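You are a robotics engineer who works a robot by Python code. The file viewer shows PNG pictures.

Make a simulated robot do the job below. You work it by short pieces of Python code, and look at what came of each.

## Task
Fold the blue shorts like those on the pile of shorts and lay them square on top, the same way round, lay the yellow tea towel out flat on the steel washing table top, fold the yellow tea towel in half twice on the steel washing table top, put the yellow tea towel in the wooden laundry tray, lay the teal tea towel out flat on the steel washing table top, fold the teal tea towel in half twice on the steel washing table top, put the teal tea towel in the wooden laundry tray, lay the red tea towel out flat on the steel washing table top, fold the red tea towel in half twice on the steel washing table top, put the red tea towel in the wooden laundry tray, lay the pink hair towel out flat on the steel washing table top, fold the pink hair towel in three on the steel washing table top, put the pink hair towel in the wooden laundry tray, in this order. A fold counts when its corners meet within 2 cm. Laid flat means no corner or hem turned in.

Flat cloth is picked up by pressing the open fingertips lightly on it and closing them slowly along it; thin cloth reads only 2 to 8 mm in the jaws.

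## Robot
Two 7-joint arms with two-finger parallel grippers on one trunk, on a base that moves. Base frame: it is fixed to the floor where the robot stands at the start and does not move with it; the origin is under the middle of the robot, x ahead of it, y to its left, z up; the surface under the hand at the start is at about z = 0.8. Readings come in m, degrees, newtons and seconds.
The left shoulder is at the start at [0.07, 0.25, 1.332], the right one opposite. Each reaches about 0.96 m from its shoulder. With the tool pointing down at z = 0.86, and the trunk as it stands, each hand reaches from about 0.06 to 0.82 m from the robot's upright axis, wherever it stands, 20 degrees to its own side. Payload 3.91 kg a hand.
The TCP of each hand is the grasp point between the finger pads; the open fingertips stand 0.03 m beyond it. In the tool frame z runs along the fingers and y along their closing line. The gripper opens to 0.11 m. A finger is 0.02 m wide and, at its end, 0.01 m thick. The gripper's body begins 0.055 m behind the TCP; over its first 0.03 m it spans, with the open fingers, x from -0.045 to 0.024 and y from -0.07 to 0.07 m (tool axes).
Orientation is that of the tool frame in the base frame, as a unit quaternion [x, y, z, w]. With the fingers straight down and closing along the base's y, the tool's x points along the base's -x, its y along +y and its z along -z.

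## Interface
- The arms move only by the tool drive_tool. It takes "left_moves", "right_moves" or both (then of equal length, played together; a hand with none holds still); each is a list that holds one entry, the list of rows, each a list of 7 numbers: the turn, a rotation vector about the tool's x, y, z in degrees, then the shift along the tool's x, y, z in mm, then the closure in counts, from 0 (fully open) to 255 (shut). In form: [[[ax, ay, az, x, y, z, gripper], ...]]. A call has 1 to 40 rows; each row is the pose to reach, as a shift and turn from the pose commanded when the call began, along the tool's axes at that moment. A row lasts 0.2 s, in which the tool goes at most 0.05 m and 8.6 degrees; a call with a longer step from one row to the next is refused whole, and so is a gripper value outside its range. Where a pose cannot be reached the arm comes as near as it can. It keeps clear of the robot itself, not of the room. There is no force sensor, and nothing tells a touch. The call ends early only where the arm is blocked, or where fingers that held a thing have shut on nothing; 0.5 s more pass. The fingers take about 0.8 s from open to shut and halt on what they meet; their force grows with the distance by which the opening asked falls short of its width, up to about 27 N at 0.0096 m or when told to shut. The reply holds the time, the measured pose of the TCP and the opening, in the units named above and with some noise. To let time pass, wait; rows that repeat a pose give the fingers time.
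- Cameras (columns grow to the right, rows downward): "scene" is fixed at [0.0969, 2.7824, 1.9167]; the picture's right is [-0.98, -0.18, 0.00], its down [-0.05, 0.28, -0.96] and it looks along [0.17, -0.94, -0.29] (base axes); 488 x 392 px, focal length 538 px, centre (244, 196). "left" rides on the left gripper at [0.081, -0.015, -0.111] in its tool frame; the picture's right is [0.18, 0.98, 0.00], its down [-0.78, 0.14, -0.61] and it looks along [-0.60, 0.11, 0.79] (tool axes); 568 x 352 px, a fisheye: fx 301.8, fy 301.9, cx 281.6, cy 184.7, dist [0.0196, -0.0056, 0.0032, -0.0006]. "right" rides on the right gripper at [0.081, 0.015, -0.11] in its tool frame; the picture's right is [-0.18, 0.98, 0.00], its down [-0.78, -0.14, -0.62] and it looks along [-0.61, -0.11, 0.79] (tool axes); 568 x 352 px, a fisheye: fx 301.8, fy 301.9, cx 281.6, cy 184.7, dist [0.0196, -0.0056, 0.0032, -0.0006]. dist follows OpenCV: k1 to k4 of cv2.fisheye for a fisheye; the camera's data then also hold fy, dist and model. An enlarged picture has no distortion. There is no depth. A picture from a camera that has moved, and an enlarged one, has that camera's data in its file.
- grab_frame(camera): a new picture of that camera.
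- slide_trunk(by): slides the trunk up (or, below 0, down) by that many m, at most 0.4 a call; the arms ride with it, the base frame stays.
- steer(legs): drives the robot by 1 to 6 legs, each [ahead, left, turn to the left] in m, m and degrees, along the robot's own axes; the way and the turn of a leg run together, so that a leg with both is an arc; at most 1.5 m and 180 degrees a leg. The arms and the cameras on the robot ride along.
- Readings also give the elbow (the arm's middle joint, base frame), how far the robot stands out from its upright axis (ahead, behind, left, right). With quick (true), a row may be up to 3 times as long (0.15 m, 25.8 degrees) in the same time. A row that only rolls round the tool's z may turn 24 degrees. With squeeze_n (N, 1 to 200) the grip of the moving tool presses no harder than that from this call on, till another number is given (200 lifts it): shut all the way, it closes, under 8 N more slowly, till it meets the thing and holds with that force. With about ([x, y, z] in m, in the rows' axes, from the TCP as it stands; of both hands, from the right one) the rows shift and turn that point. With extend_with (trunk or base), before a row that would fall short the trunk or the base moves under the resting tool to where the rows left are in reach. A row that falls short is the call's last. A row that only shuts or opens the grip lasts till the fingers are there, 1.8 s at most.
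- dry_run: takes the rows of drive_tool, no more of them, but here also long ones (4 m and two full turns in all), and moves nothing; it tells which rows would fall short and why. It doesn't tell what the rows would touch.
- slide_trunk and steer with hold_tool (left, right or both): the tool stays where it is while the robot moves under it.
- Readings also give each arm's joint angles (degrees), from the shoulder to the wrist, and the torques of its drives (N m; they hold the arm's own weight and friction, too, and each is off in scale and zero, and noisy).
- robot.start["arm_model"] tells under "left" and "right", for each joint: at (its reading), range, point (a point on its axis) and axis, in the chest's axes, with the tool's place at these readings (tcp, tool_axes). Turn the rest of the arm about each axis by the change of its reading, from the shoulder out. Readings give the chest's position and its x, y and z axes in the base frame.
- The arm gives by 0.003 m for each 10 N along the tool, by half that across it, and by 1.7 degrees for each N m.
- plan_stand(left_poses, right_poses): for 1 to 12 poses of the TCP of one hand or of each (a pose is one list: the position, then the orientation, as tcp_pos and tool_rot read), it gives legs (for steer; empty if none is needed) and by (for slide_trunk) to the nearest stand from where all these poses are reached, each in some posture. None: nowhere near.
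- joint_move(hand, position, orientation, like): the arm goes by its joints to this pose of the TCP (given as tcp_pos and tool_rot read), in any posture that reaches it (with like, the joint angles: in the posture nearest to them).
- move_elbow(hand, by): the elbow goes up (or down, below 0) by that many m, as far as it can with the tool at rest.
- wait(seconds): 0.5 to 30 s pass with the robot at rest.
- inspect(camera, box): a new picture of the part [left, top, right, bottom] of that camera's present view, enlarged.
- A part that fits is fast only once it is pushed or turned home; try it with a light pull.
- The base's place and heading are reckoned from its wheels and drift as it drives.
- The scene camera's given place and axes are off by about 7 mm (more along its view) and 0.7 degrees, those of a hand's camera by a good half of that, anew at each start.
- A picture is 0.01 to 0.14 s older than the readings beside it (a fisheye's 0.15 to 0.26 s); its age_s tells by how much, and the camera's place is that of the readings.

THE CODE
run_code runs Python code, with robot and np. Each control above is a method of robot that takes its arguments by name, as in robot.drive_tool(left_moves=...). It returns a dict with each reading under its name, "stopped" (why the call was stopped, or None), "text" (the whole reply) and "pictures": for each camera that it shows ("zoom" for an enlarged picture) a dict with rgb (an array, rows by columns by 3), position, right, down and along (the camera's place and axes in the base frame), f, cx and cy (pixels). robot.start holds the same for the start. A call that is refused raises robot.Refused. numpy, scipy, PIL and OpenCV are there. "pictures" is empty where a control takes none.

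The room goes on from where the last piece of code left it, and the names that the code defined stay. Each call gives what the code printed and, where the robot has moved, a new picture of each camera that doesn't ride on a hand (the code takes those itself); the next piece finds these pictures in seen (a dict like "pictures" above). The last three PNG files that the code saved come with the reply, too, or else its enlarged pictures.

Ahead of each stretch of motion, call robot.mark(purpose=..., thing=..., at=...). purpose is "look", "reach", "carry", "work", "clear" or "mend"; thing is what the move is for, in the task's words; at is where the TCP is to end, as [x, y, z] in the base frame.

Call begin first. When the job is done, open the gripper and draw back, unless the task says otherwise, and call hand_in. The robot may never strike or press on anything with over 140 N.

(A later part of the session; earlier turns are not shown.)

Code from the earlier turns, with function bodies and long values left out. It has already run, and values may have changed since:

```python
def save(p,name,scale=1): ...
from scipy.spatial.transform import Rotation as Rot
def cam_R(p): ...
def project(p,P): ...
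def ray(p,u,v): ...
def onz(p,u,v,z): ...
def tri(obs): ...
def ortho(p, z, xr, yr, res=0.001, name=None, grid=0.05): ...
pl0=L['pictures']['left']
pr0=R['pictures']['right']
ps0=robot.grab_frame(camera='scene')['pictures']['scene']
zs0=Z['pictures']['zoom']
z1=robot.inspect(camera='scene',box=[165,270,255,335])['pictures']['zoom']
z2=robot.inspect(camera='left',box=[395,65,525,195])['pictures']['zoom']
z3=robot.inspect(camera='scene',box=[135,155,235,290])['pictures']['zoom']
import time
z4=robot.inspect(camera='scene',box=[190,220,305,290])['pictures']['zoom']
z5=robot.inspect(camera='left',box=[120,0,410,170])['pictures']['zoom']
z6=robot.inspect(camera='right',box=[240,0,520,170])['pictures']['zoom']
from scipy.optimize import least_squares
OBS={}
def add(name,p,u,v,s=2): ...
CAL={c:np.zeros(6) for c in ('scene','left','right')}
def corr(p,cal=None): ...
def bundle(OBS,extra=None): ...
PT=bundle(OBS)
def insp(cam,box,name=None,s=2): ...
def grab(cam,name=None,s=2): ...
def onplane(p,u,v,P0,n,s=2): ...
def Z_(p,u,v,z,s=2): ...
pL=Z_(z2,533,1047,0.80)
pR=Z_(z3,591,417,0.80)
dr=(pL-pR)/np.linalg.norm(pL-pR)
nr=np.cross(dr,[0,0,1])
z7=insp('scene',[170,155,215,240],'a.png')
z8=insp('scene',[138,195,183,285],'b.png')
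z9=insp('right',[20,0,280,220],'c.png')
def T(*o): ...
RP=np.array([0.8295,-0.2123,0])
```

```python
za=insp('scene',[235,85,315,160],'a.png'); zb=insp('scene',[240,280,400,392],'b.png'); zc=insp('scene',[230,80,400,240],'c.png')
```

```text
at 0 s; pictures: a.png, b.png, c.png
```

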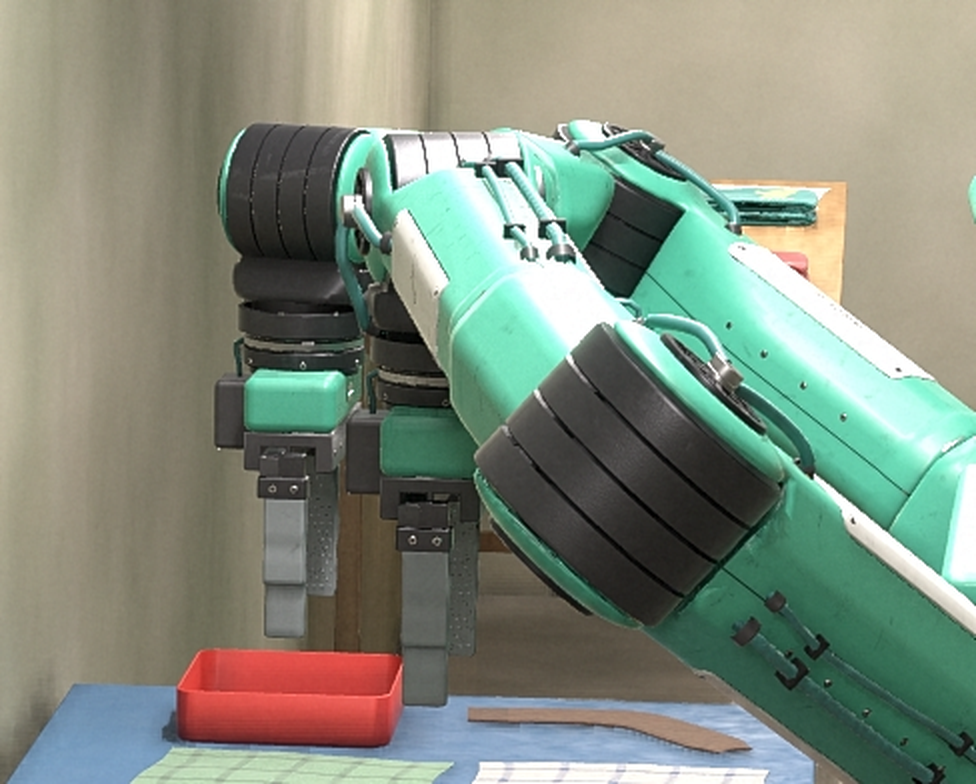

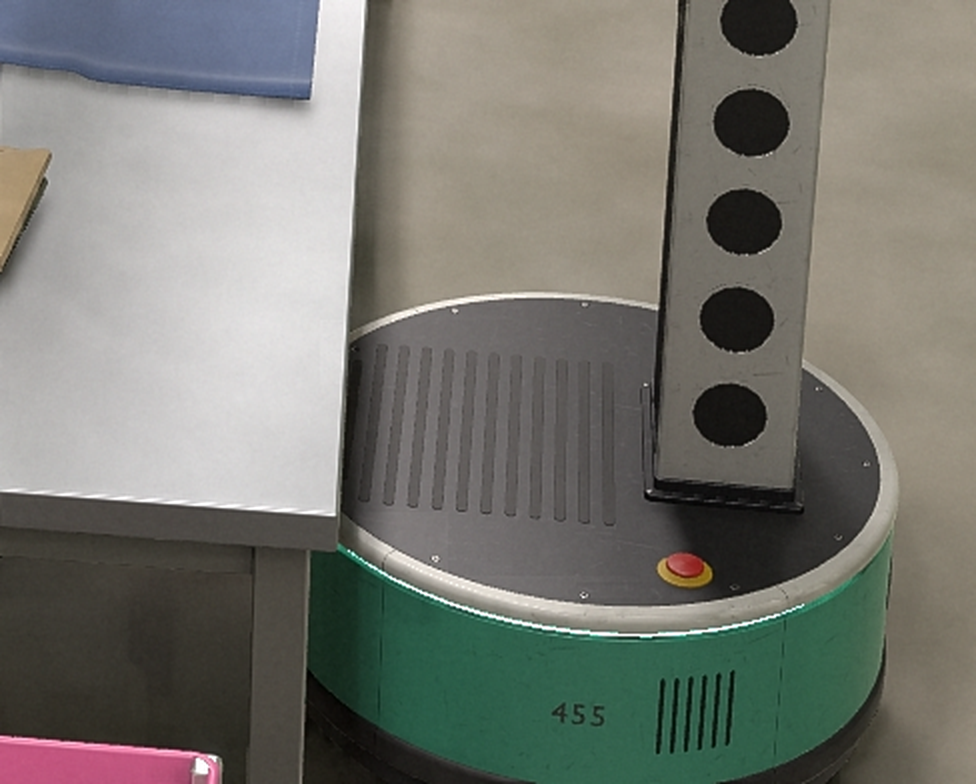

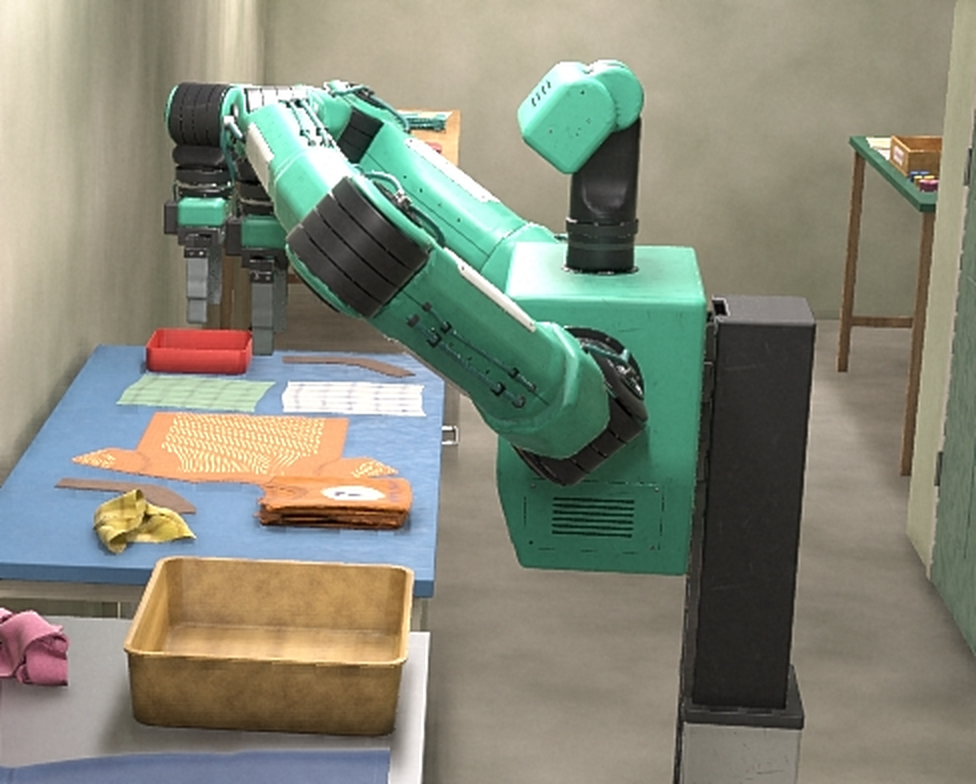

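```python
from scipy.interpolate import PchipInterpolator
from scipy.spatial.transform import Slerp
HS=('left','right')
S=dict(robot.start)
def unit(v): v=np.array(v,float); return v/np.linalg.norm(v)
def Rzy(z,y):
    z=unit(z); y=np.array(y,float); y=unit(y-z*np.dot(y,z)); return np.stack([np.cross(y,z),y,z],1)
def Rax(a,deg): return Rot.from_rotvec(unit(a)*np.radians(deg)).as_matrix()
EX,EY,EZ=np.eye(3)
D0=Rzy([0,0,-1],[0,1,0])
def ori(yaw=0,fwd=0,side=0,spin=0):
    # spin about the vertical first, then lean fingers forward(+x)/to the left(+y), then yaw the whole
    return Rax(EZ,yaw)@Rax(EX,side)@Rax(EY,-fwd)@Rax(EZ,spin)@D0
def meas(h,s=None):
    s=s or S; return np.array(s[h+'_tcp_pos'],float),Rot.from_quat(s[h+'_tool_rot']).as_matrix()
CMD={h:meas(h) for h in HS}; GR={h:0 for h in HS}
def G(w): return float(np.clip(255*(1-w/0.11),0,255))
AM=robot.start['arm_model']
def fk(h,q):
    m=AM[h]; Rm=np.eye(3); t=np.zeros(3); pts=[]; axs=[]
    for i in range(7):
        a=np.array(m['axis'][i]); p=np.array(m['point'][i])
        pts.append(Rm@p+t); axs.append(Rm@a)
        Ri=Rot.from_rotvec(unit(a)*np.radians(q[i]-m['at'][i])).as_matrix()
        t=Rm@(p-Ri@p)+t; Rm=Rm@Ri
    return Rm@np.array(m['tcp'])+t, Rm@np.array(m['tool_axes']).T, np.array(pts), np.array(axs)
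def ik(h,p,Rm,q0,it=60):
    q=np.array(q0,float); rg=np.array(AM[h]['range']); mid=rg.mean(1); hw=(rg[:,1]-rg[:,0])/2
    for k in range(it):
        P,Rr,pts,axs=fk(h,q)
        e=np.concatenate([p-P,0.3*Rot.from_matrix(Rm@Rr.T).as_rotvec()])
        J=np.concatenate([np.cross(axs,P-pts).T,0.3*axs.T])
        Ji=J.T@np.linalg.inv(J@J.T+1e-4*np.eye(6))
        u=(q-mid)/hw
        dq=Ji@e+(np.eye(7)-Ji@J)@(-0.15*u**5)*(k<it-8)
        dq*=min(1,0.3/max(1e-9,np.abs(dq).max()))
        q=np.clip(q+np.degrees(dq),rg[:,0],rg[:,1])
    return q,np.linalg.norm(e),np.minimum(q-rg[:,0],rg[:,1]-q).min(),pts
def tochest(p,Rm,base,zc=1.3315):
    Rb=Rax(EZ,base[2]); return Rb.T@(np.array(p)-np.array([base[0],base[1],zc]))-np.array([0.004,0,0]),Rb.T@Rm
def ikseq(h,poses,base,zc=1.3315,q0=None,show=True):
    q=np.array(S[h+'_joint angles'] if q0 is None else q0); out=[]
    for p,Rm in poses:
        q,e,mg,pts=ik(h,*tochest(p,Rm,base,zc),q); out.append((q,e,mg))
        if show: print(h[0],np.round(p,2),np.round(q),'err %.3f marg %.0f'%(e,mg),'elbow',np.round(Rax(EZ,base[2])@pts[3]+[base[0],base[1],zc],2))
    return out
far=[([0.705,0.31,0.83],ori(2,25)),([0.71,0.15,1.0],ori(2,35)),([0.715,-0.02,0.85],ori(2,25))]
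near=[([0.265,0.41,0.83],ori(2)),([0.275,0.13,1.1],ori(2)),([0.29,-0.155,0.85],ori(2))]
for base,hf,hn in (((0,0.3,-30),'left','right'),((0.0,-0.05,30),'right','left'),((0,0,0),'right','left'),((0,0,15),'right','left')):
    print(base); ikseq(hf,far,base); ikseq(hn,near,base)
```

```text
(0, 0.3, -30)
l [0.7  0.31 0.83] [ 52.  49. -86.  89.  37. -62.  89.] err 0.000 marg 53 elbow [0.52 0.63 1.16]
l [0.71 0.15 1.  ] [ 66.  35. -82.  92.  35. -85.  92.] err 0.000 marg 30 elbow [0.56 0.51 1.2 ]
l [ 0.72 -0.02  0.85] [ 60.   1. -76.  37.  36. -66.  78.] err 0.000 marg 24 elbow [0.48 0.3  1.14]
r [0.26 0.41 0.83] [  46.  -19. -113.   88. -131.   84.  -94.] err 0.000 marg 4 elbow [0.23 0.05 1.07]
r [0.28 0.13 1.1 ] [  96.   17. -103.  132.  -93.   78.  -97.] err 0.000 marg 12 elbow [ 0.22 -0.23  1.37]
r [ 0.29 -0.16  0.85] [  67.   48. -107.  105. -116.   62. -147.] err 0.000 marg 25 elbow [ 0.01 -0.33  1.22]
(0.0, -0.05, 30)
r [0.7  0.31 0.83] [  64.  -13. -103.   12. -115.   53. -110.] err 0.000 marg 10 elbow [0.43 0.03 1.16]
r [0.71 0.15 1.  ] [  84.   28. -109.   86. -131.   72.  -79.] err 0.000 marg 33 elbow [ 0.58 -0.2   1.29]
r [ 0.72 -0.02  0.85] [  65.   45. -101.   87. -137.   59.  -89.] err 0.000 marg 27 elbow [ 0.55 -0.34  1.2 ]
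l [0.26 0.41 0.83] [ 52.  52. -91. 105.  58. -68.  32.] err 0.000 marg 39 elbow [-0.04  0.56  1.17]
l [0.28 0.13 1.1 ] [  93.   19. -100.  132.   86.  -81.   85.] err 0.000 marg 12 elbow [0.21 0.49 1.35]
l [ 0.29 -0.16  0.85] [  39.  -16. -102.   88.   41.  -93.   80.] err 0.000 marg 7 elbow [0.2  0.2  1.03]
(0, 0, 0)
r [0.7  0.31 0.83] [  58.  -23. -113.    2. -112.   51. -122.] err 0.255 marg 0 elbow [ 0.39 -0.1   1.15]
r [0.71 0.15 1.  ] [ 131.  -23. -111.    2. -111.   93. -172.] err 0.818 marg 0 elbow [ 0.32 -0.08  1.59]
r [ 0.72 -0.02  0.85] [ 127.  -23. -103.    2. -104.  105. -172.] err 0.805 marg 0 elbow [ 0.35 -0.08  1.56]
l [0.26 0.41 0.83] [ 32.  81. -90. 123.  43. -51.  61.] err 0.000 marg 21 elbow [0.11 0.64 1.27]
l [0.28 0.13 1.1 ] [ 88.  38. -99. 144.  80. -86. 114.] err 0.050 marg 0 elbow [0.39 0.48 1.32]
l [ 0.29 -0.16  0.85] [  48.   -3. -100.   96.   47.  -89.  106.] err 0.000 marg 20 elbow [0.36 0.21 1.06]
(0, 0, 15)
r [0.7  0.31 0.83] [  61.  -23. -108.    2. -111.   50. -120.] err 0.065 marg 0 elbow [ 0.42 -0.01  1.16]
r [0.71 0.15 1.  ] [ 142.  -23. -109.    2. -113.   92. -172.] err 0.901 marg 0 elbow [ 0.29 -0.    1.63]
r [ 0.72 -0.02  0.85] [ 164.  -23. -101.    2. -104.  110. -172.] err 1.162 marg 0 elbow [ 0.17 -0.03  1.68]
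l [0.26 0.41 0.83] [ 43.  66. -90. 117.  50. -63.  49.] err 0.000 marg 27 elbow [0.03 0.63 1.2 ]
l [0.28 0.13 1.1 ] [  92.   24. -101.  140.   84.  -82.  103.] err 0.000 marg 4 elbow [0.32 0.49 1.34]
l [ 0.29 -0.16  0.85] [  43.  -14. -101.   88.   44.  -91.   93.] err 0.000 marg 9 elbow [0.28 0.21 1.05]
at 0 s; pictures: none, as the robot has not moved
```

```python
t0=time.time()
QN={'left':[60,45,-85,90,45,-70,75],'right':[60,45,-100,90,-130,65,-100]}
def score(h,poses,base,zc):
    m=99; ez=9
    for p,Rm in poses:
        q,e,mg,pts=ik(h,*tochest(p,Rm,base,zc),QN[h],it=25)
        m=min(m,mg if e<0.003 else -100*e, q[3]-25); ez=min(ez,pts[3][2]+zc)
    return m,ez
res=[]
for zc in (1.33,1.25):
  for bx in (0,-0.06):
    for by,hd in ((0.2,-15),(0.25,-25),(0.3,-25),(0.3,-35),(0.36,-35),(0.4,-45),(0.46,-45),(0.2,-25),(0.1,15),(0.05,25),(0,25),(0,35),(-0.08,35),(-0.12,45)):
        hf,hn=('left','right') if hd<0 else ('right','left')
        a=score(hf,far,(bx,by,hd),zc); b=score(hn,near,(bx,by,hd),zc)
        res.append((round(min(a[0],b[0]),1),zc,bx,by,hd,np.round(a,2),np.round(b,2)))
for r in sorted(res,key=lambda r:-r[0])[:14]: print(r)
print(time.time()-t0)
```

```text
(np.float64(6.7), 1.25, 0, 0.36, -35, array([16.04,  1.1 ]), array([6.68, 1.04]))
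(np.float64(5.0), 1.25, 0, 0.3, -25, array([16.42,  1.1 ]), array([5.  , 1.04]))
(np.float64(4.5), 1.25, 0, -0.08, 35, array([13.9 ,  1.13]), array([4.52, 1.01]))
(np.float64(3.4), 1.25, 0, -0.12, 45, array([19.88,  1.13]), array([3.4 , 1.01]))
(np.float64(3.1), 1.33, 0, 0, 25, array([4.18, 1.16]), array([3.14, 1.04]))
(np.float64(2.8), 1.25, 0, 0.4, -45, array([21.85,  1.1 ]), array([2.75, 1.04]))
(np.float64(2.0), 1.33, 0, -0.12, 45, array([1.98, 1.16]), array([6.68, 1.04]))
(np.float64(1.7), 1.33, 0, 0.3, -35, array([22.03,  1.14]), array([1.75, 1.06]))
(np.float64(1.1), 1.33, 0, 0.4, -45, array([6.71, 1.15]), array([1.07, 1.07]))
(np.float64(0.8), 1.33, 0, 0.25, -25, array([18.53,  1.14]), array([0.76, 1.06]))
(np.float64(0.5), 1.25, 0, 0, 25, array([21.18,  1.13]), array([0.47, 1.01]))
(np.float64(0.0), 1.33, 0, 0.2, -15, array([13.88,  1.14]), array([0.  , 1.07]))
(np.float64(0.0), 1.25, -0.06, 0.4, -45, array([1.95, 1.12]), array([0.  , 1.06]))
(np.float64(-0.6), 1.25, 0, 0.3, -35, array([24.5 ,  1.09]), array([-0.59,  1.02]))
2.105940818786621
at 0 s; pictures: none, as the robot has not moved
```

```python
far=[([0.705,0.31,0.83],ori(2,30)),([0.71,0.15,1.0],ori(2,35)),([0.715,-0.02,0.85],ori(2,30))]
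near=[([0.275,0.41,0.83],ori(2,-25)),([0.285,0.13,1.08],ori(2,-25)),([0.30,-0.155,0.85],ori(2,-25))]
res=[]
for zc in (1.33,1.25):
  for bx in (0.04,0,-0.04):
    for by,hd in ((0.15,-10),(0.2,-15),(0.25,-15),(0.25,-25),(0.3,-25),(0.3,-35),(0.36,-35),(0.4,-45),(0.46,-45),(0.2,-25)):
        hf,hn=('left','right')
        a=score(hf,far,(bx,by,hd),zc); b=score(hn,near,(bx,by,hd),zc)
        res.append((round(min(a[0],b[0]),1),zc,bx,by,hd,np.round(a,2),np.round(b,2)))
for r in sorted(res,key=lambda r:-r[0])[:10]: print(r)
base=(0,0.3,-28)
ikseq('left',far,base,1.28); ikseq('right',near,base,1.28)
for sp in (90,-90):
    ikseq('left',[([0.46,0.12,0.83],ori(2,0,0,sp)),([0.46,0.12,1.15],ori(2,20,0,sp))],base,1.28,QN['left'])
    ikseq('right',[([0.47,-0.13,0.83],ori(2,0,0,sp)),([0.47,-0.13,1.15],ori(2,20,0,sp))],base,1.28,QN['right'])
```

```text
(np.float64(7.1), 1.33, 0.04, 0.36, -35, array([14.77,  1.13]), array([7.13, 1.07]))
(np.float64(6.8), 1.33, 0.04, 0.25, -15, array([12.1 ,  1.12]), array([6.76, 1.06]))
(np.float64(6.4), 1.33, 0.04, 0.3, -25, array([16.34,  1.13]), array([6.41, 1.06]))
(np.float64(6.0), 1.25, 0.04, 0.25, -15, array([17.08,  1.08]), array([6.05, 1.02]))
(np.float64(5.8), 1.25, 0.04, 0.36, -35, array([20.58,  1.09]), array([5.83, 1.03]))
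(np.float64(5.5), 1.25, 0, 0.25, -15, array([13.87,  1.08]), array([5.52, 1.04]))
(np.float64(5.3), 1.25, 0.04, 0.3, -25, array([22.89,  1.08]), array([5.31, 1.02]))
(np.float64(4.1), 1.25, 0, 0.3, -25, array([19.44,  1.09]), array([4.1 , 1.04]))
(np.float64(4.0), 1.25, 0, 0.36, -35, array([18.78,  1.1 ]), array([3.96, 1.04]))
(np.float64(2.5), 1.25, -0.04, 0.3, -25, array([5.45, 1.09]), array([2.49, 1.05]))
l [0.7  0.31 0.83] [ 56.  50. -87.  95.  33. -67.  91.] err 0.000 marg 48 elbow [0.51 0.64 1.13]
l [0.71 0.15 1.  ] [ 74.  34. -86.  93.  41. -87.  92.] err 0.000 marg 28 elbow [0.56 0.52 1.19]
l [ 0.72 -0.02  0.85] [ 63.   2. -80.  45.  34. -71.  82.] err 0.000 marg 25 elbow [0.49 0.31 1.1 ]
r [0.28 0.41 0.83] [  52.  -21. -106.   80. -100.   89. -104.] err 0.000 marg 2 elbow [0.27 0.06 1.05]
r [0.28 0.13 1.08] [  97.   15. -102.  118.  -64.   87. -111.] err 0.000 marg 26 elbow [ 0.24 -0.21  1.33]
r [ 0.3  -0.16  0.85] [  73.   41. -107.   96.  -94.   86. -153.] err 0.000 marg 19 elbow [ 0.09 -0.31  1.19]
l [0.46 0.12 0.83] [  12.   -6.  -24.   99.   -0. -113.  144.] err 0.000 marg 2 elbow [0.24 0.4  0.9 ]
l [0.46 0.12 1.15] [  31.  -23.  -16.  119.  -64. -115.   95.] err 0.196 marg 0 elbow [0.28 0.25 0.98]
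r [ 0.47 -0.13  0.83] [  83.   25. -120.   81.  -91.   56. -172.] err 0.369 marg 0 elbow [ 0.19 -0.26  1.23]
r [ 0.47 -0.13  1.15] [ 106.   42. -104.  106.  -91.   67. -172.] err 0.333 marg 0 elbow [ 0.08 -0.32  1.36]
l [0.46 0.12 0.83] [ 61.  26. -94.  99.  61. -79.  17.] err 0.000 marg 36 elbow [0.53 0.47 1.1 ]
l [0.46 0.12 1.15] [ 111.   23. -104.  118.   88.  -87.   34.] err 0.000 marg 26 elbow [0.55 0.44 1.41]
r [ 0.47 -0.13  0.83] [  67.   30.  -95.   81. -107.   72.  -65.] err 0.000 marg 43 elbow [ 0.15 -0.27  1.14]
r [ 0.47 -0.13  1.15] [ 95.  43. -90. 106. -96.  76. -56.] err 0.000 marg 38 elbow [ 0.09 -0.32  1.31]
at 0 s; pictures: none, as the robot has not moved
```

```python
from scipy.interpolate import CubicHermiteSpline
def K(p,R=None,g=None,v=None,t=None): return dict(p=None if p is None else np.array(p,float),R=R,g=g,v=v,t=t)
def _fill(h,keys,start=None):
    p,Rm,g=start or (CMD[h][0],CMD[h][1],GR[h]); out=[dict(p=p,R=Rm,g=g,v=None,t=None)]
    for k in keys:
        k=dict(k) if k is not None else K(None)
        for n in 'pRg':
            if k[n] is None: k[n]=out[-1][n]
        out.append(k)
    return out
def samples(left=None,right=None,v=0.17,w=30,start=None):
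    ks={h:_fill(h,k,start and start[h]) for h,k in (('left',left),('right',right)) if k}
    n=len(next(iter(ks.values()))); assert all(len(k)==n for k in ks.values())
    dur=np.zeros(n-1)
    for k in ks.values():
        for i in range(n-1):
            a,b=k[i],k[i+1]; an=np.degrees(Rot.from_matrix(a['R'].T@b['R']).magnitude())
            dur[i]=max(dur[i],np.linalg.norm(b['p']-a['p'])/(b['v'] or v),an/w,b['t'] or 0,0.05)
    for it in range(40):
        tt=np.concatenate([[0],np.cumsum(dur)]); N=max(1,int(np.ceil(tt[-1]/0.2-1e-6))); ts=np.linspace(0,tt[-1],N+1)
        out={}; bad=np.zeros(n-1,bool)
        for h,k in ks.items():
            P=np.array([a['p'] for a in k]); dP=PchipInterpolator(tt,P).derivative()(tt); dP[0]*=0.4; dP[-1]*=0.3
            Ps=CubicHermiteSpline(tt,P,dP)(ts); Rs=Slerp(tt,Rot.from_matrix([a['R'] for a in k]))(np.clip(ts,0,tt[-1])); gs=np.interp(ts,tt,[a['g'] for a in k])
            st=np.linalg.norm(np.diff(Ps,axis=0),axis=1); an=np.degrees((Rs[:-1].inv()*Rs[1:]).magnitude())
            for j in np.where((st>0.0485)|(an>8.3))[0]: bad[min(n-2,np.searchsorted(tt,(ts[j]+ts[j+1])/2)-1)]=True
            out[h]=[(Ps[j],Rs[j].as_matrix(),gs[j]) for j in range(1,N+1)]
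        if not bad.any(): return out
        dur[bad]*=1.06
    raise RuntimeError('steps')
def rel(ref,smp):
    p0,R0=ref
    return [[float(x) for x in np.concatenate([np.degrees(Rot.from_matrix(R0.T@Rm).as_rotvec()),1000*R0.T@(p-p0),[int(round(g))]])] for p,Rm,g in smp]
LOG=[]
def upd(r):
    S.update({k:v for k,v in r.items() if k!='pictures'}); LOG.append({k:v for k,v in r.items() if k!='pictures'})
def state(hs=HS):
    for h in hs:
        p,Rm=meas(h); print(h,'p',p,'dev mm',np.round(1000*(p-CMD[h][0]),1),'rot %.1f'%np.degrees(Rot.from_matrix(Rm.T@CMD[h][1]).magnitude()),'w',S[h+'_grip_width'],'q',np.round(S[h+'_joint angles']),'elb',np.round(S[h+'_elbow'],2))
    print('t',S['clock'],'chest',S['chest position'],'base',S['robot x, y, heading'])
def play(sm,**kw):
    N=len(next(iter(sm.values()))); nc=int(np.ceil(N/40)); sz=int(np.ceil(N/nc))
    for i in range(0,N,sz):
        r=robot.drive_tool(**{h+'_moves':[rel(CMD[h],s[i:i+sz])] for h,s in sm.items()},**kw); upd(r)
        for h,s in sm.items():
            CMD[h]=s[i:i+sz][-1][:2]; GR[h]=s[i:i+sz][-1][2]
        if r['stopped']:
            print('STOPPED',r['stopped'],'\n',r['text'][:900])
            for h in sm: CMD[h]=meas(h)
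            return False
    return True
def go(left=None,right=None,v=0.17,w=30,**kw): return play(samples(left,right,v,w),**kw)
def dry(left=None,right=None,base=None,dz=0,start=None,show=True):
    sm=samples(left,right,start=start); N=len(next(iter(sm.values())))
    idx=np.unique(np.round(np.linspace(0,N-1,min(N,40))).astype(int)); a={}
    for h,s in sm.items():
        s=[s[i] for i in idx]
        if base is not None:
            b0=S['robot x, y, heading']; Rb=Rax(EZ,b0[2]-base[2])
            s=[(Rb@(p-[base[0],base[1],dz])+[b0[0],b0[1],0],Rb@Rm,g) for p,Rm,g in s]
        a[h+'_moves']=[rel(CMD[h],s)]
    r=robot.dry_run(**a)
    if show: print(N,'rows:',r['text'])
    return r
def at_base(base,dz=0):
    b0=S['robot x, y, heading']; Rb=Rax(EZ,base[2]-b0[2])
    return {h:(Rb@(CMD[h][0]-[b0[0],b0[1],0])+[base[0],base[1],dz],Rb@CMD[h][1],GR[h]) for h in HS}
base=(0.03,0.32,-30)
fl=[K(far[0][0]+np.array([-.03,0,.1]),far[0][1])]+[K(p,Rm) for p,Rm in far]
nr_=[K(near[0][0]+np.array([0,-.03,.1]),near[0][1])]+[K(p,Rm) for p,Rm in near]
r=dry(fl,nr_,base,start=at_base(base)); print(r.keys())
```

```text
43 rows: right hand would fall short: row 15, 16, 17, 18, 19, 20, 21, 22, 23 (row 15: the arm would meet the robot's body; short by 0.039 m and 2.0 degrees; another posture of the arm reaches the last pose; with extend_with the robot looks for a place from which the rows are in reach)
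dict_keys(['stopped', 'text', 'right hand would fall short', 'pictures'])
at 0 s; pictures: scene
```

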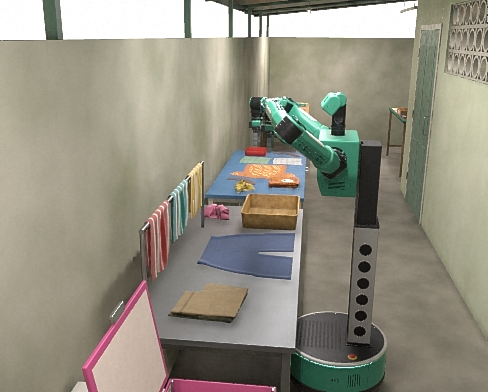

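```python
t0=time.time()
for base,dz in (((0.0,0.36,-35),0),((0.0,0.36,-35),-0.08),((0.02,0.42,-40),0),((0.02,0.42,-40),-0.08),((0.03,0.46,-45),-0.05),((0.0,0.46,-45),-0.08),((0.03,0.5,-50),-0.05),((-0.02,0.36,-30),-0.1),((0.04,0.4,-35),0)):
    print(base,dz,end=' '); dry(fl,nr_,base,dz,start=at_base(base,dz))
print(time.time()-t0)
```

```text
(0.0, 0.36, -35) 0 43 rows: right hand would fall short: row 19, 20 (row 19: the arm would meet the robot's body; short by 0.006 m and 0.0 degrees; another posture of the arm reaches the last pose; with extend_with the robot looks for a place from which the rows are in reach)
(0.0, 0.36, -35) -0.08 41 rows: every row is in reach
(0.02, 0.42, -40) 0 42 rows: right hand would fall short: row 39, 40 (row 39: joint 7 at its end (1 is at the shoulder); short by 0.007 m and 0.0 degrees; another posture of the arm reaches the last pose; with extend_with the robot looks for a place from which the rows are in reach)
(0.02, 0.42, -40) -0.08 41 rows: right hand would fall short: row 40 (row 40: joint 7 at its end (1 is at the shoulder); short by 0.006 m and 0.0 degrees; another posture of the arm reaches the last pose; with extend_with the robot looks for a place from which the rows are in reach)
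(0.03, 0.46, -45) -0.05 41 rows: right hand would fall short: row 38, 39, 40 (row 38: joint 7 at its end (1 is at the shoulder); short by 0.034 m and 0.0 degrees; another posture of the arm reaches the last pose; with extend_with the robot looks for a place from which the rows are in reach)
(0.0, 0.46, -45) -0.08 40 rows: right hand would fall short: row 37, 38, 39, 40 (row 37: joint 7 at its end (1 is at the shoulder); short by 0.011 m and 0.0 degrees; another posture of the arm reaches the last pose; with extend_with the robot looks for a place from which the rows are in reach)
(0.03, 0.5, -50) -0.05 41 rows: right hand would fall short: row 36, 37, 38, 39, 40 (row 36: joint 7 at its end (1 is at the shoulder); short by 0.04 m and 0.0 degrees; another posture of the arm reaches the last pose; with extend_with the robot looks for a place from which the rows are in reach)
(-0.02, 0.36, -30) -0.1 40 rows: every row is in reach
(0.04, 0.4, -35) 0 42 rows: every row is in reach
4.117350339889526
at 0 s; pictures: scene
```

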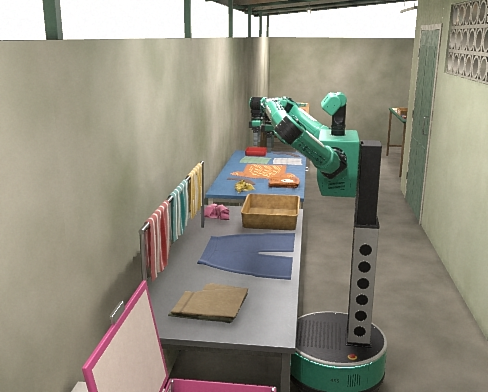

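```python
def sync():
    for h in HS: CMD[h]=meas(h)
def leg_to(x,y,hd):
    b=S['robot x, y, heading']; d=Rax(EZ,-b[2])@np.array([x-b[0],y-b[1],0]); th=hd-b[2]
    s=np.sinc(np.radians(th)/2/np.pi); d=Rax(EZ,-th/2)@d/s
    return [float(d[0]),float(d[1]),float(th)]
def steer_to(x,y,hd,**kw):
    r=robot.steer(legs=[leg_to(x,y,hd)],**kw); upd(r); sync()
    if r['stopped']: print('STOPPED',r['stopped'])
def trunk(by,**kw):
    r=robot.slide_trunk(by=by,**kw); upd(r); sync()
    if r['stopped']: print('STOPPED',r['stopped'])
base=(0.0,0.38,-33)
dry(fl,nr_,base,-0.08,start=at_base(base,-0.08))
robot.mark(purpose='reach',thing='blue shorts',at=[0.705,0.31,0.83])
steer_to(*base); trunk(-0.08); state()
y1=insp('left',[100,0,420,200],'a.png'); y2=insp('right',[200,0,520,200],'b.png')
```

```text
41 rows: every row is in reach
left p [0.4188 0.333  1.3308] dev mm [0. 0. 0.] rot 0.0 w 0.11 q [138.  48. -97. 122. 132. -98.  75.] elb [0.51 0.69 1.46]
right p [0.3498 0.0199 1.2993] dev mm [0. 0. 0.] rot 0.0 w 0.11 q [ 122.   34.  -92.  106.  -60.   97. -107.] elb [ 0.05 -0.2   1.43]
t 4.5 chest [0.0042, 0.3794, 1.2514] base [0.0005, 0.3851, -33.0]
at 5 s; pictures: scene, a.png, b.png
```

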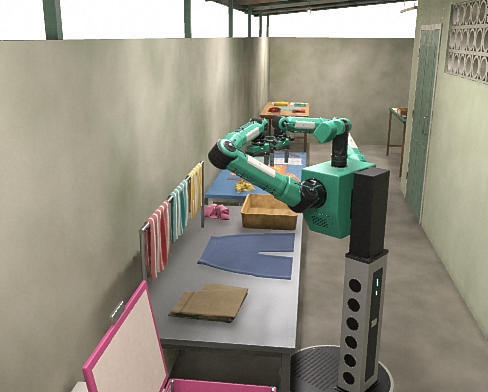

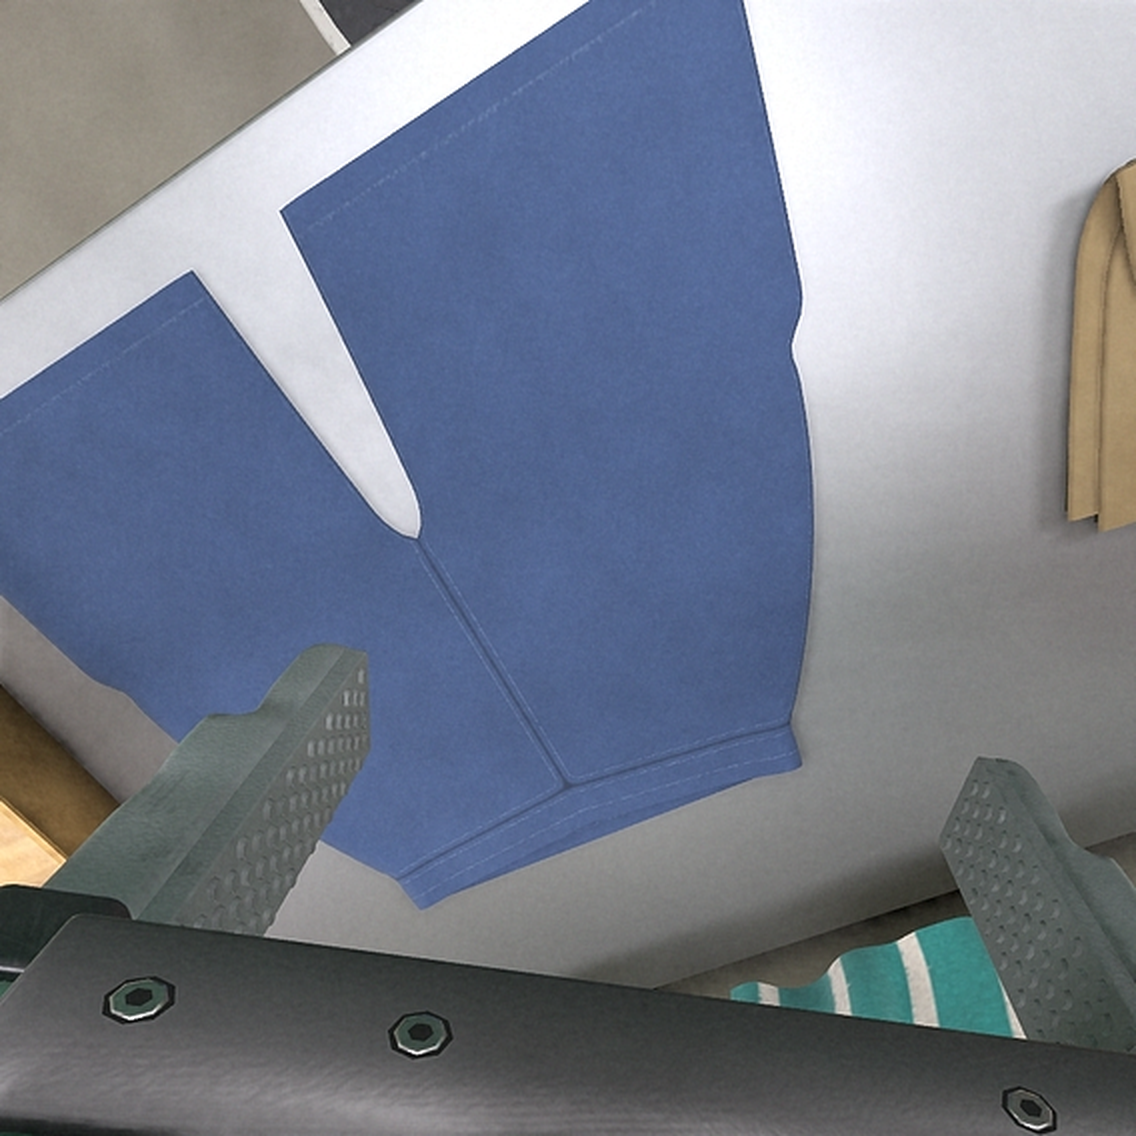

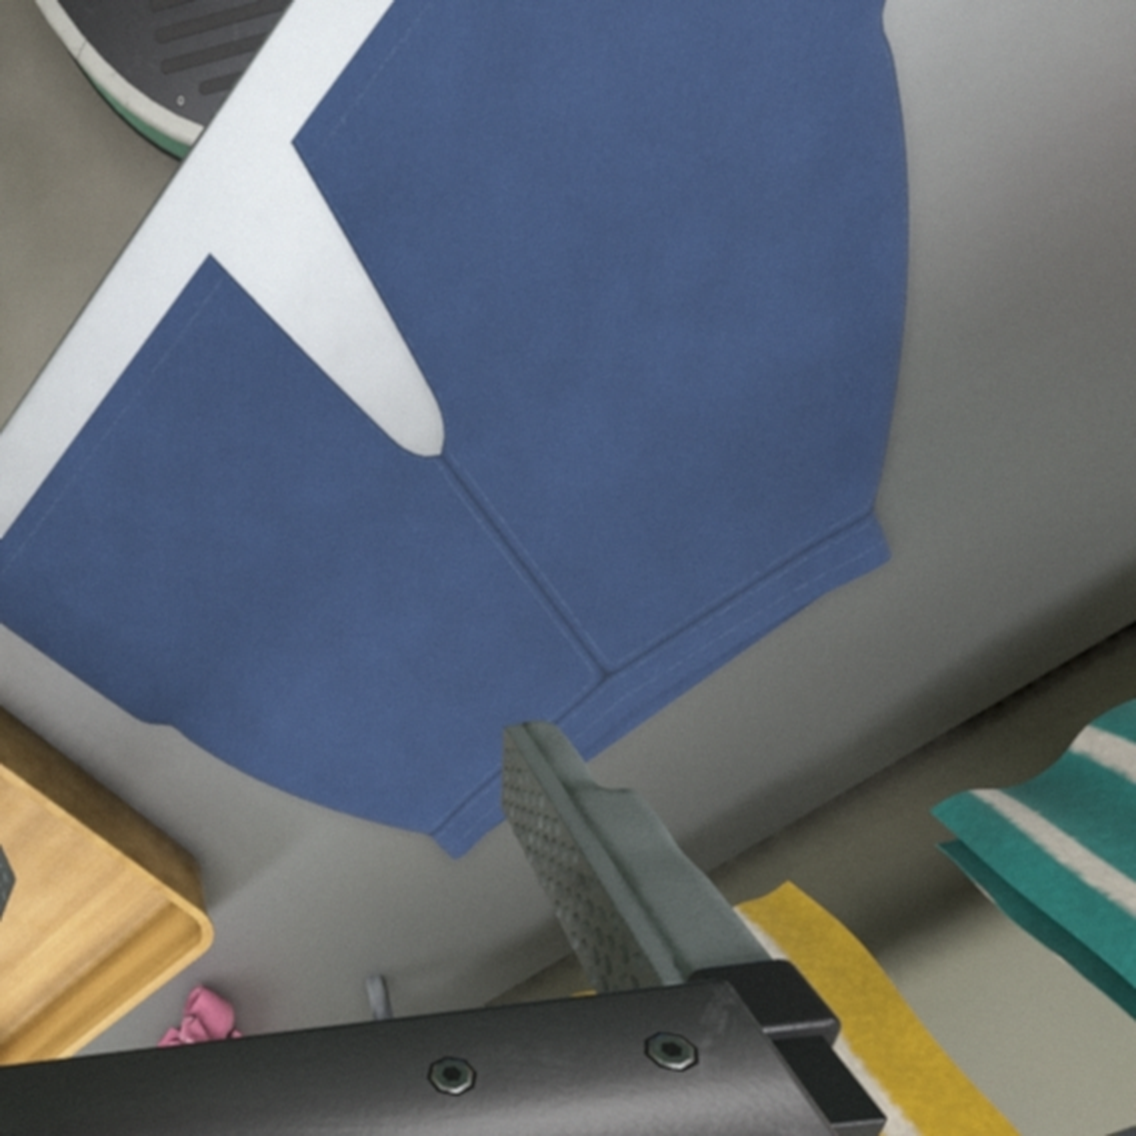

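```python
DR={0:np.zeros(3),1:np.zeros(3)}; ST=[1]; PIV={0:np.zeros(3),1:np.array([0.45,0.15,0])}
def Tk(k,dr=None):
    d=(dr or DR)[k]; c,s=np.cos(d[2]),np.sin(d[2]); Rm=np.array([[c,-s,0],[s,c,0],[0,0,1]])
    return Rm,PIV[k]-Rm@PIV[k]+np.array([d[0],d[1],0])
def meas(h,s=None):
    s=s or S; Rm,t=Tk(ST[0]); return Rm@np.array(s[h+'_tcp_pos'],float)+t,Rm@Rot.from_quat(s[h+'_tool_rot']).as_matrix()
def told(p): Rm,t=Tk(ST[0]); return [float(x) for x in Rm.T@(np.array(p,float)-t)]
def mark(purpose,thing,at): robot.mark(purpose=purpose,thing=thing,at=told(at))
def corr(p,cal=None,dr=None):
    c=(cal or CAL)[p['cam']]; q=dict(p); Rm=cam_R(p)
    pos=np.array(p['position'])+c[3:]@Rm
    R2=Rot.from_rotvec(c[:3]).as_matrix().T@Rm
    if p['cam']!='scene':
        A,t=Tk(p.get('st',0),dr); pos=A@pos+t; R2=R2@A.T
    q['position']=pos; q['right'],q['down'],q['along']=R2; return q
def insp(cam,box,name=None,s=2):
    z=robot.inspect(camera=cam,box=[int(b) for b in box])['pictures']['zoom']; z['cam']=cam; z['st']=ST[0]
    if name: save(z,name,s)
    return z
def grab(cam,name=None,s=2):
    z=robot.grab_frame(camera=cam)['pictures'][cam]; z['cam']=cam; z['st']=ST[0]
    if name: save(z,name,s)
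    return z
def keepcmd(fn):
    A,t=Tk(ST[0]); old={h:(A.T@(CMD[h][0]-t),A.T@CMD[h][1]) for h in HS}
    out=fn(); A,t=Tk(ST[0])
    for h in HS: CMD[h]=(A@old[h][0]+t,A@old[h][1])
    return out
def _bundle(OBS,zpri={}):
    names=[n for n in OBS if len(OBS[n])>=2]
    X0=np.array([tri([(corr(p),u,v) for p,u,v in OBS[n]])[0] for n in names])
    cams=['scene','left','right']; sts=sorted({p.get('st',0) for n in names for p,u,v in OBS[n] if p['cam']!='scene'}-{0})
    sig={'scene':[np.radians(.6)]*3+[.005,.005,.01],'left':[np.radians(.35)]*3+[.003]*3,'right':[np.radians(.35)]*3+[.003]*3}
    n0=18+3*len(sts); pics={id(p):p for n in names for p,u,v in OBS[n]}
    loc=[(i,id(p),cam_R(p)@ray(p,u,v),0.003 if p['cam']=='scene' else 0.0015) for i,n in enumerate(names) for p,u,v in OBS[n]]
    def res(x):
        cal={c:x[6*i:6*i+6] for i,c in enumerate(cams)}; dr={0:np.zeros(3)}; dr.update({k:x[18+3*i:21+3*i] for i,k in enumerate(sts)})
        X=x[n0:].reshape(-1,3); Q={k:corr(p,cal,dr) for k,p in pics.items()}; Q={k:(q['position'],cam_R(q)) for k,q in Q.items()}
        E=np.array([X[i]-Q[k][0] for i,k,d,s in loc]); Dd=np.array([d@Q[k][1]/s for i,k,d,s in loc]); r=[np.cross(E,Dd).ravel()]
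        for c in cams: r.append(cal[c]/sig[c])
        for k in sts: r.append(dr[k]/[.03,.03,.03])
        for n,z in zpri.items():
            if n in names: r.append([(X[names.index(n)][2]-z)/0.002])
        return np.concatenate(r)
    s=least_squares(res,np.concatenate([CAL[c] for c in cams]+[DR[k] for k in sts]+[X0.ravel()]),loss='soft_l1',x_scale=0.01)
    for i,c in enumerate(cams): CAL[c]=s.x[6*i:6*i+6]
    for i,k in enumerate(sts): DR[k]=s.x[18+3*i:21+3*i]
    return dict(zip(names,s.x[n0:].reshape(-1,3)))
def bundle(show=True,zpri={}):
    PT.update(keepcmd(lambda:_bundle(OBS,zpri)))
    for c in CAL: print(c,np.degrees(CAL[c][:3]),CAL[c][3:])
    print('drift',{k:(np.round(d[:2],4),round(np.degrees(d[2]),2)) for k,d in DR.items()})
    if show:
        for n in PT: print(n,PT[n],tri([(corr(p),u,v) for p,u,v in OBS[n]])[1])
def steer_to(x,y,hd,**kw):
    A,t=Tk(ST[0]); p=A.T@(np.array([x,y,0])-t)
    r=robot.steer(legs=[leg_to(p[0],p[1],hd-np.degrees(DR[ST[0]][2]))],**kw); upd(r)
    k=ST[0]+1; DR[k]=DR[ST[0]].copy(); PIV[k]=PIV[ST[0]]; ST[0]=k; sync()
    if r['stopped']: print('STOPPED',r['stopped'])
y1['st']=y2['st']=1
for n,(u,v) in dict(crotch=(417,538),V=(567,784),wL=(801,765),wR=(422,909),hLi=(280,211),hRi=(192,270),nL=(792,347),nR=(123,691),pH1=(1100,532),pH2=(1068,521)).items(): add(n,y1,u,v)
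for n,(u,v) in dict(crotch=(440,455),V=(606,675),wL=(890,558),wR=(456,858),hLi=(291,142),hRi=(209,254),nR=(172,726),postR=(375,981)).items(): add(n,y2,u,v)
OBS['postR']=[o for o in OBS['postR'] if o[0]['cam']!='scene']; add('postR',z9,1103,828)
add('hRo',z9,938,14); add('hRo',z4,891,205)
add('tealFR',z5,617,1040); add('tealFR',z6,699,894); add('tealFR',y2,933,811); add('tealFR',y1,731,990)
add('tealBR',z5,604,1068); add('tealBR',z6,690,930); add('tealBR',y2,936,846)
add('yFL',z5,503,1022); add('yFL',y2,791,882); add('yFL',z7,480,598)
add('yFR',z6,188,980); add('yFR',z7,575,468)
bundle()
```

```text
scene [0.2555 1.0021 0.0925] [ 0.0012 -0.0003  0.0006]
left [ 0.0644 -0.0403 -0.0065] [-0.0012  0.0031  0.0066]
right [ 0.1183  0.0572 -0.1066] [ 0.     -0.0029 -0.0049]
drift {0: (array([0., 0.]), np.float64(0.0)), 1: (array([0.    , 0.0067]), np.float64(-0.08))}
crotch [0.4445 0.1334 0.8067] [0.0003, 0.0008, 0.0004, 0.0008, 0.0009]
V [0.6711 0.143  0.8099] [0.0022, 0.001, 0.0011, 0.0014, 0.0008]
wL [0.7271 0.3376 0.8169] [0.0003, 0.0008, 0.0025, 0.0005, 0.0021]
hLo [0.2444 0.441  0.812 ] [0.0003, 0.0003]
hLi [0.2552 0.1609 0.8068] [0.0002, 0.0006, 0.0008, 0.0003]
hRi [0.2576 0.0928 0.8071] [0.0002, 0.0003, 0.001, 0.0006]
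nL [0.4355 0.4188 0.81  ] [0.0032, 0.0006, 0.0016, 0.0014]
nR [ 0.4562 -0.1499  0.8108] [0.0019, 0.001, 0.0023, 0.0005]
wR [ 0.7409 -0.051   0.8128] [0.0023, 0.001, 0.0012, 0.0011]
postR [ 0.8248 -0.2115  0.806 ] [0.0004, 0.0009, 0.0012]
pWl [0.704  0.8716 0.8321] [0.0001, 0.0001]
pWr [0.6934 0.681  0.8306] [0.0009, 0.0009]
pFl [0.4409 0.8792 0.8355] [0.0005, 0.0005]
pFr [0.4234 0.6078 0.8318] [0.0002, 0.0002]
pH1 [0.6206 0.5859 0.8261] [0.0004, 0.0008, 0.0006]
pH2 [0.6062 0.5673 0.8233] [0.0007, 0.001, 0.0013]
hRo [ 0.2695 -0.1878  0.8126] [0.0001, 0.0001]
tealFR [0.7941 0.2387 0.9847] [0.0006, 0.002, 0.0014, 0.0002]
tealBR [0.8168 0.2315 0.9936] [0.0012, 0.0008, 0.0013]
yFL [0.7989 0.1509 0.9783] [0.0007, 0.0003, 0.0004]
yFR [ 0.8119 -0.1291  0.9701] [0.0011, 0.0011]
at 5 s; pictures: none, as the robot has not moved
```

```python
def TP(tip,Rm): return np.array(tip,float)-0.03*Rm[:,2]
def KT(tip,Rm,w=None,v=None,t=None): return K(TP(tip,Rm),Rm,None if w is None else G(w),v,t)
def tip(h): p,Rm=meas(h); return p+0.03*Rm[:,2]
def ctip(h): p,Rm=CMD[h]; return p+0.03*Rm[:,2]
ZT=0.803
RF=ori(2,20); RN=ori(2,-18)
aF=np.array([0.707,0.302,0]); aN=np.array([0.268,0.405,0]); ey=Rax(EZ,2)@EY; ex=Rax(EZ,2)@EX
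AX0=np.array([0.2567,0.1267,0])
def foldarc(a,R0,R1,z0,z1,hf=0.93,n=6,short=0.0):
    r=np.dot(a-AX0,ey); c=a-r*ey; out=[]; sl=Slerp([0,1],Rot.from_matrix([R0,R1]))
    for i in range(1,n+1):
        th=np.pi*i/n; f=i/n
        out.append(KT(c+ey*(r*np.cos(th)+short*f)+EZ*(z0+(z1-z0)*f+hf*r*np.sin(th)),sl(f).as_matrix()))
    return out
l1=[KT(aF+ey*0.025+EZ*(ZT+0.045),RF,0.05)]; r1=[KT(aN+ey*0.025+EZ*(ZT+0.045),RN,0.05)]
dry(l1+[KT(aF+ey*0.025+EZ*ZT,RF)]+foldarc(aF,RF,ori(2,20,25),ZT,ZT+0.025), r1+[KT(aN+ey*0.025+EZ*ZT,RN)]+foldarc(aN,RN,RN,ZT,ZT+0.025))
```

```text
44 rows: left hand would fall short: row 36, 37, 38, 39, 40 (row 36: the arm is stretched; short by 0.022 m and 1.0 degrees; no clear posture reaches the last pose from here; it does with the base 0.1 m ahead and 0.0 to the left and the trunk moved by -0.3; with extend_with the robot looks for a place from which the rows are in reach)
right hand would fall short: row 14, 15, 16, 17, 18, 19 (row 14: the arm would meet the robot's body; short by 0.029 m and 2.0 degrees; another posture of the arm reaches the last pose; with extend_with the robot looks for a place from which the rows are in reach)
at 5 s; pictures: scene
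```

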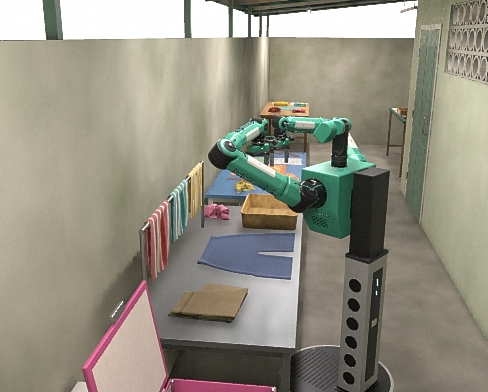

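```python
for ff,fe,se,nn,ne in ((20,30,10,-25,-20),(20,30,15,-30,-20),(20,35,20,-35,-20),(20,30,0,-28,-15)):
    RF=ori(2,ff); RN=ori(2,nn)
    l1=[KT(aF+ey*0.025+EZ*(ZT+0.045),RF,0.05)]; r1=[KT(aN+ey*0.025+EZ*(ZT+0.045),RN,0.05)]
    print(ff,fe,se,nn,ne,end=' ')
    dry(l1+[KT(aF+ey*0.025+EZ*ZT,RF)]+foldarc(aF,RF,ori(2,fe,se),ZT,ZT+0.025), r1+[KT(aN+ey*0.025+EZ*ZT,RN)]+foldarc(aN,RN,ori(2,ne),ZT,ZT+0.025))
```

```text
20 30 10 -25 -20 44 rows: left hand would fall short: row 40 (row 40: the arm is stretched; short by 0.011 m and 1.0 degrees; the last pose is in reach with the trunk moved by -0.05 m; with extend_with the robot looks for a place from which the rows are in reach)
20 30 15 -30 -20 44 rows: left hand would fall short: row 38, 39, 40 (row 38: the arm is stretched; short by 0.003 m and 0.0 degrees; the last pose is in reach with the trunk moved by -0.1 m; with extend_with the robot looks for a place from which the rows are in reach)
20 35 20 -35 -20 44 rows: left hand would fall short: row 38, 39, 40 (row 38: the arm is stretched; short by 0.013 m and 1.0 degrees; the last pose is in reach with the trunk moved by -0.1 m; with extend_with the robot looks for a place from which the rows are in reach)
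20 30 0 -28 -15 44 rows: every row is in reach
at 5 s; pictures: scene
```

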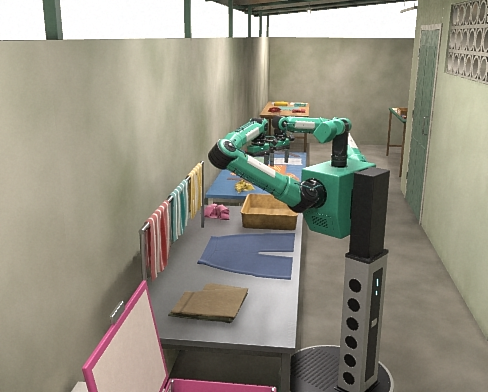

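```python
RF=ori(2,25); RN=ori(2,-26)
l1=[KT(aF+ey*0.025+EZ*(ZT+0.04),RF,0.05)]; r1=[KT(aN+ey*0.025+EZ*(ZT+0.04),RN,0.05)]
r=dry(l1+[KT(aF+ey*0.025+EZ*ZT,RF)]+foldarc(aF,RF,ori(2,30,3),ZT,ZT+0.025), r1+[KT(aN+ey*0.025+EZ*ZT,RN)]+foldarc(aN,RN,ori(2,-22),ZT,ZT+0.025))
if 'every row' in r['text']:
    mark('reach','blue shorts',l1[0]['p'])
    go(l1,r1,v=0.2); state()
    y3=grab('left','a.png'); y4=grab('right','b.png'); y5=insp('scene',[185,200,315,304],'c.png')
    print(S['left_joint torques'],S['right_joint torques'])
```

```text
44 rows: every row is in reach
left p [0.6913 0.3265 0.8698] dev mm [-2.2 -0.  -0.4] rot 0.1 w 0.0499 q [  90.   46. -123.  102.   54.  -62.  107.] elb [0.59 0.63 1.24]
right p [0.2788 0.4299 0.87  ] dev mm [-1.5 -0.5  0. ] rot 0.1 w 0.0499 q [  73.  -20. -111.   92.  -81.   81. -103.] elb [0.3  0.07 1.14]
t 9.2 chest [0.0056, 0.3808, 1.2514] base [0.0005, 0.3851, -33.0]
[23.62, 0.73, 8.74, -0.35, -0.36, -0.06, 0.13] [17.79, -7.09, 9.83, 2.76, 0.46, 0.15, 0.27]
at 9 s; pictures: scene, a.png, b.png, c.png
```

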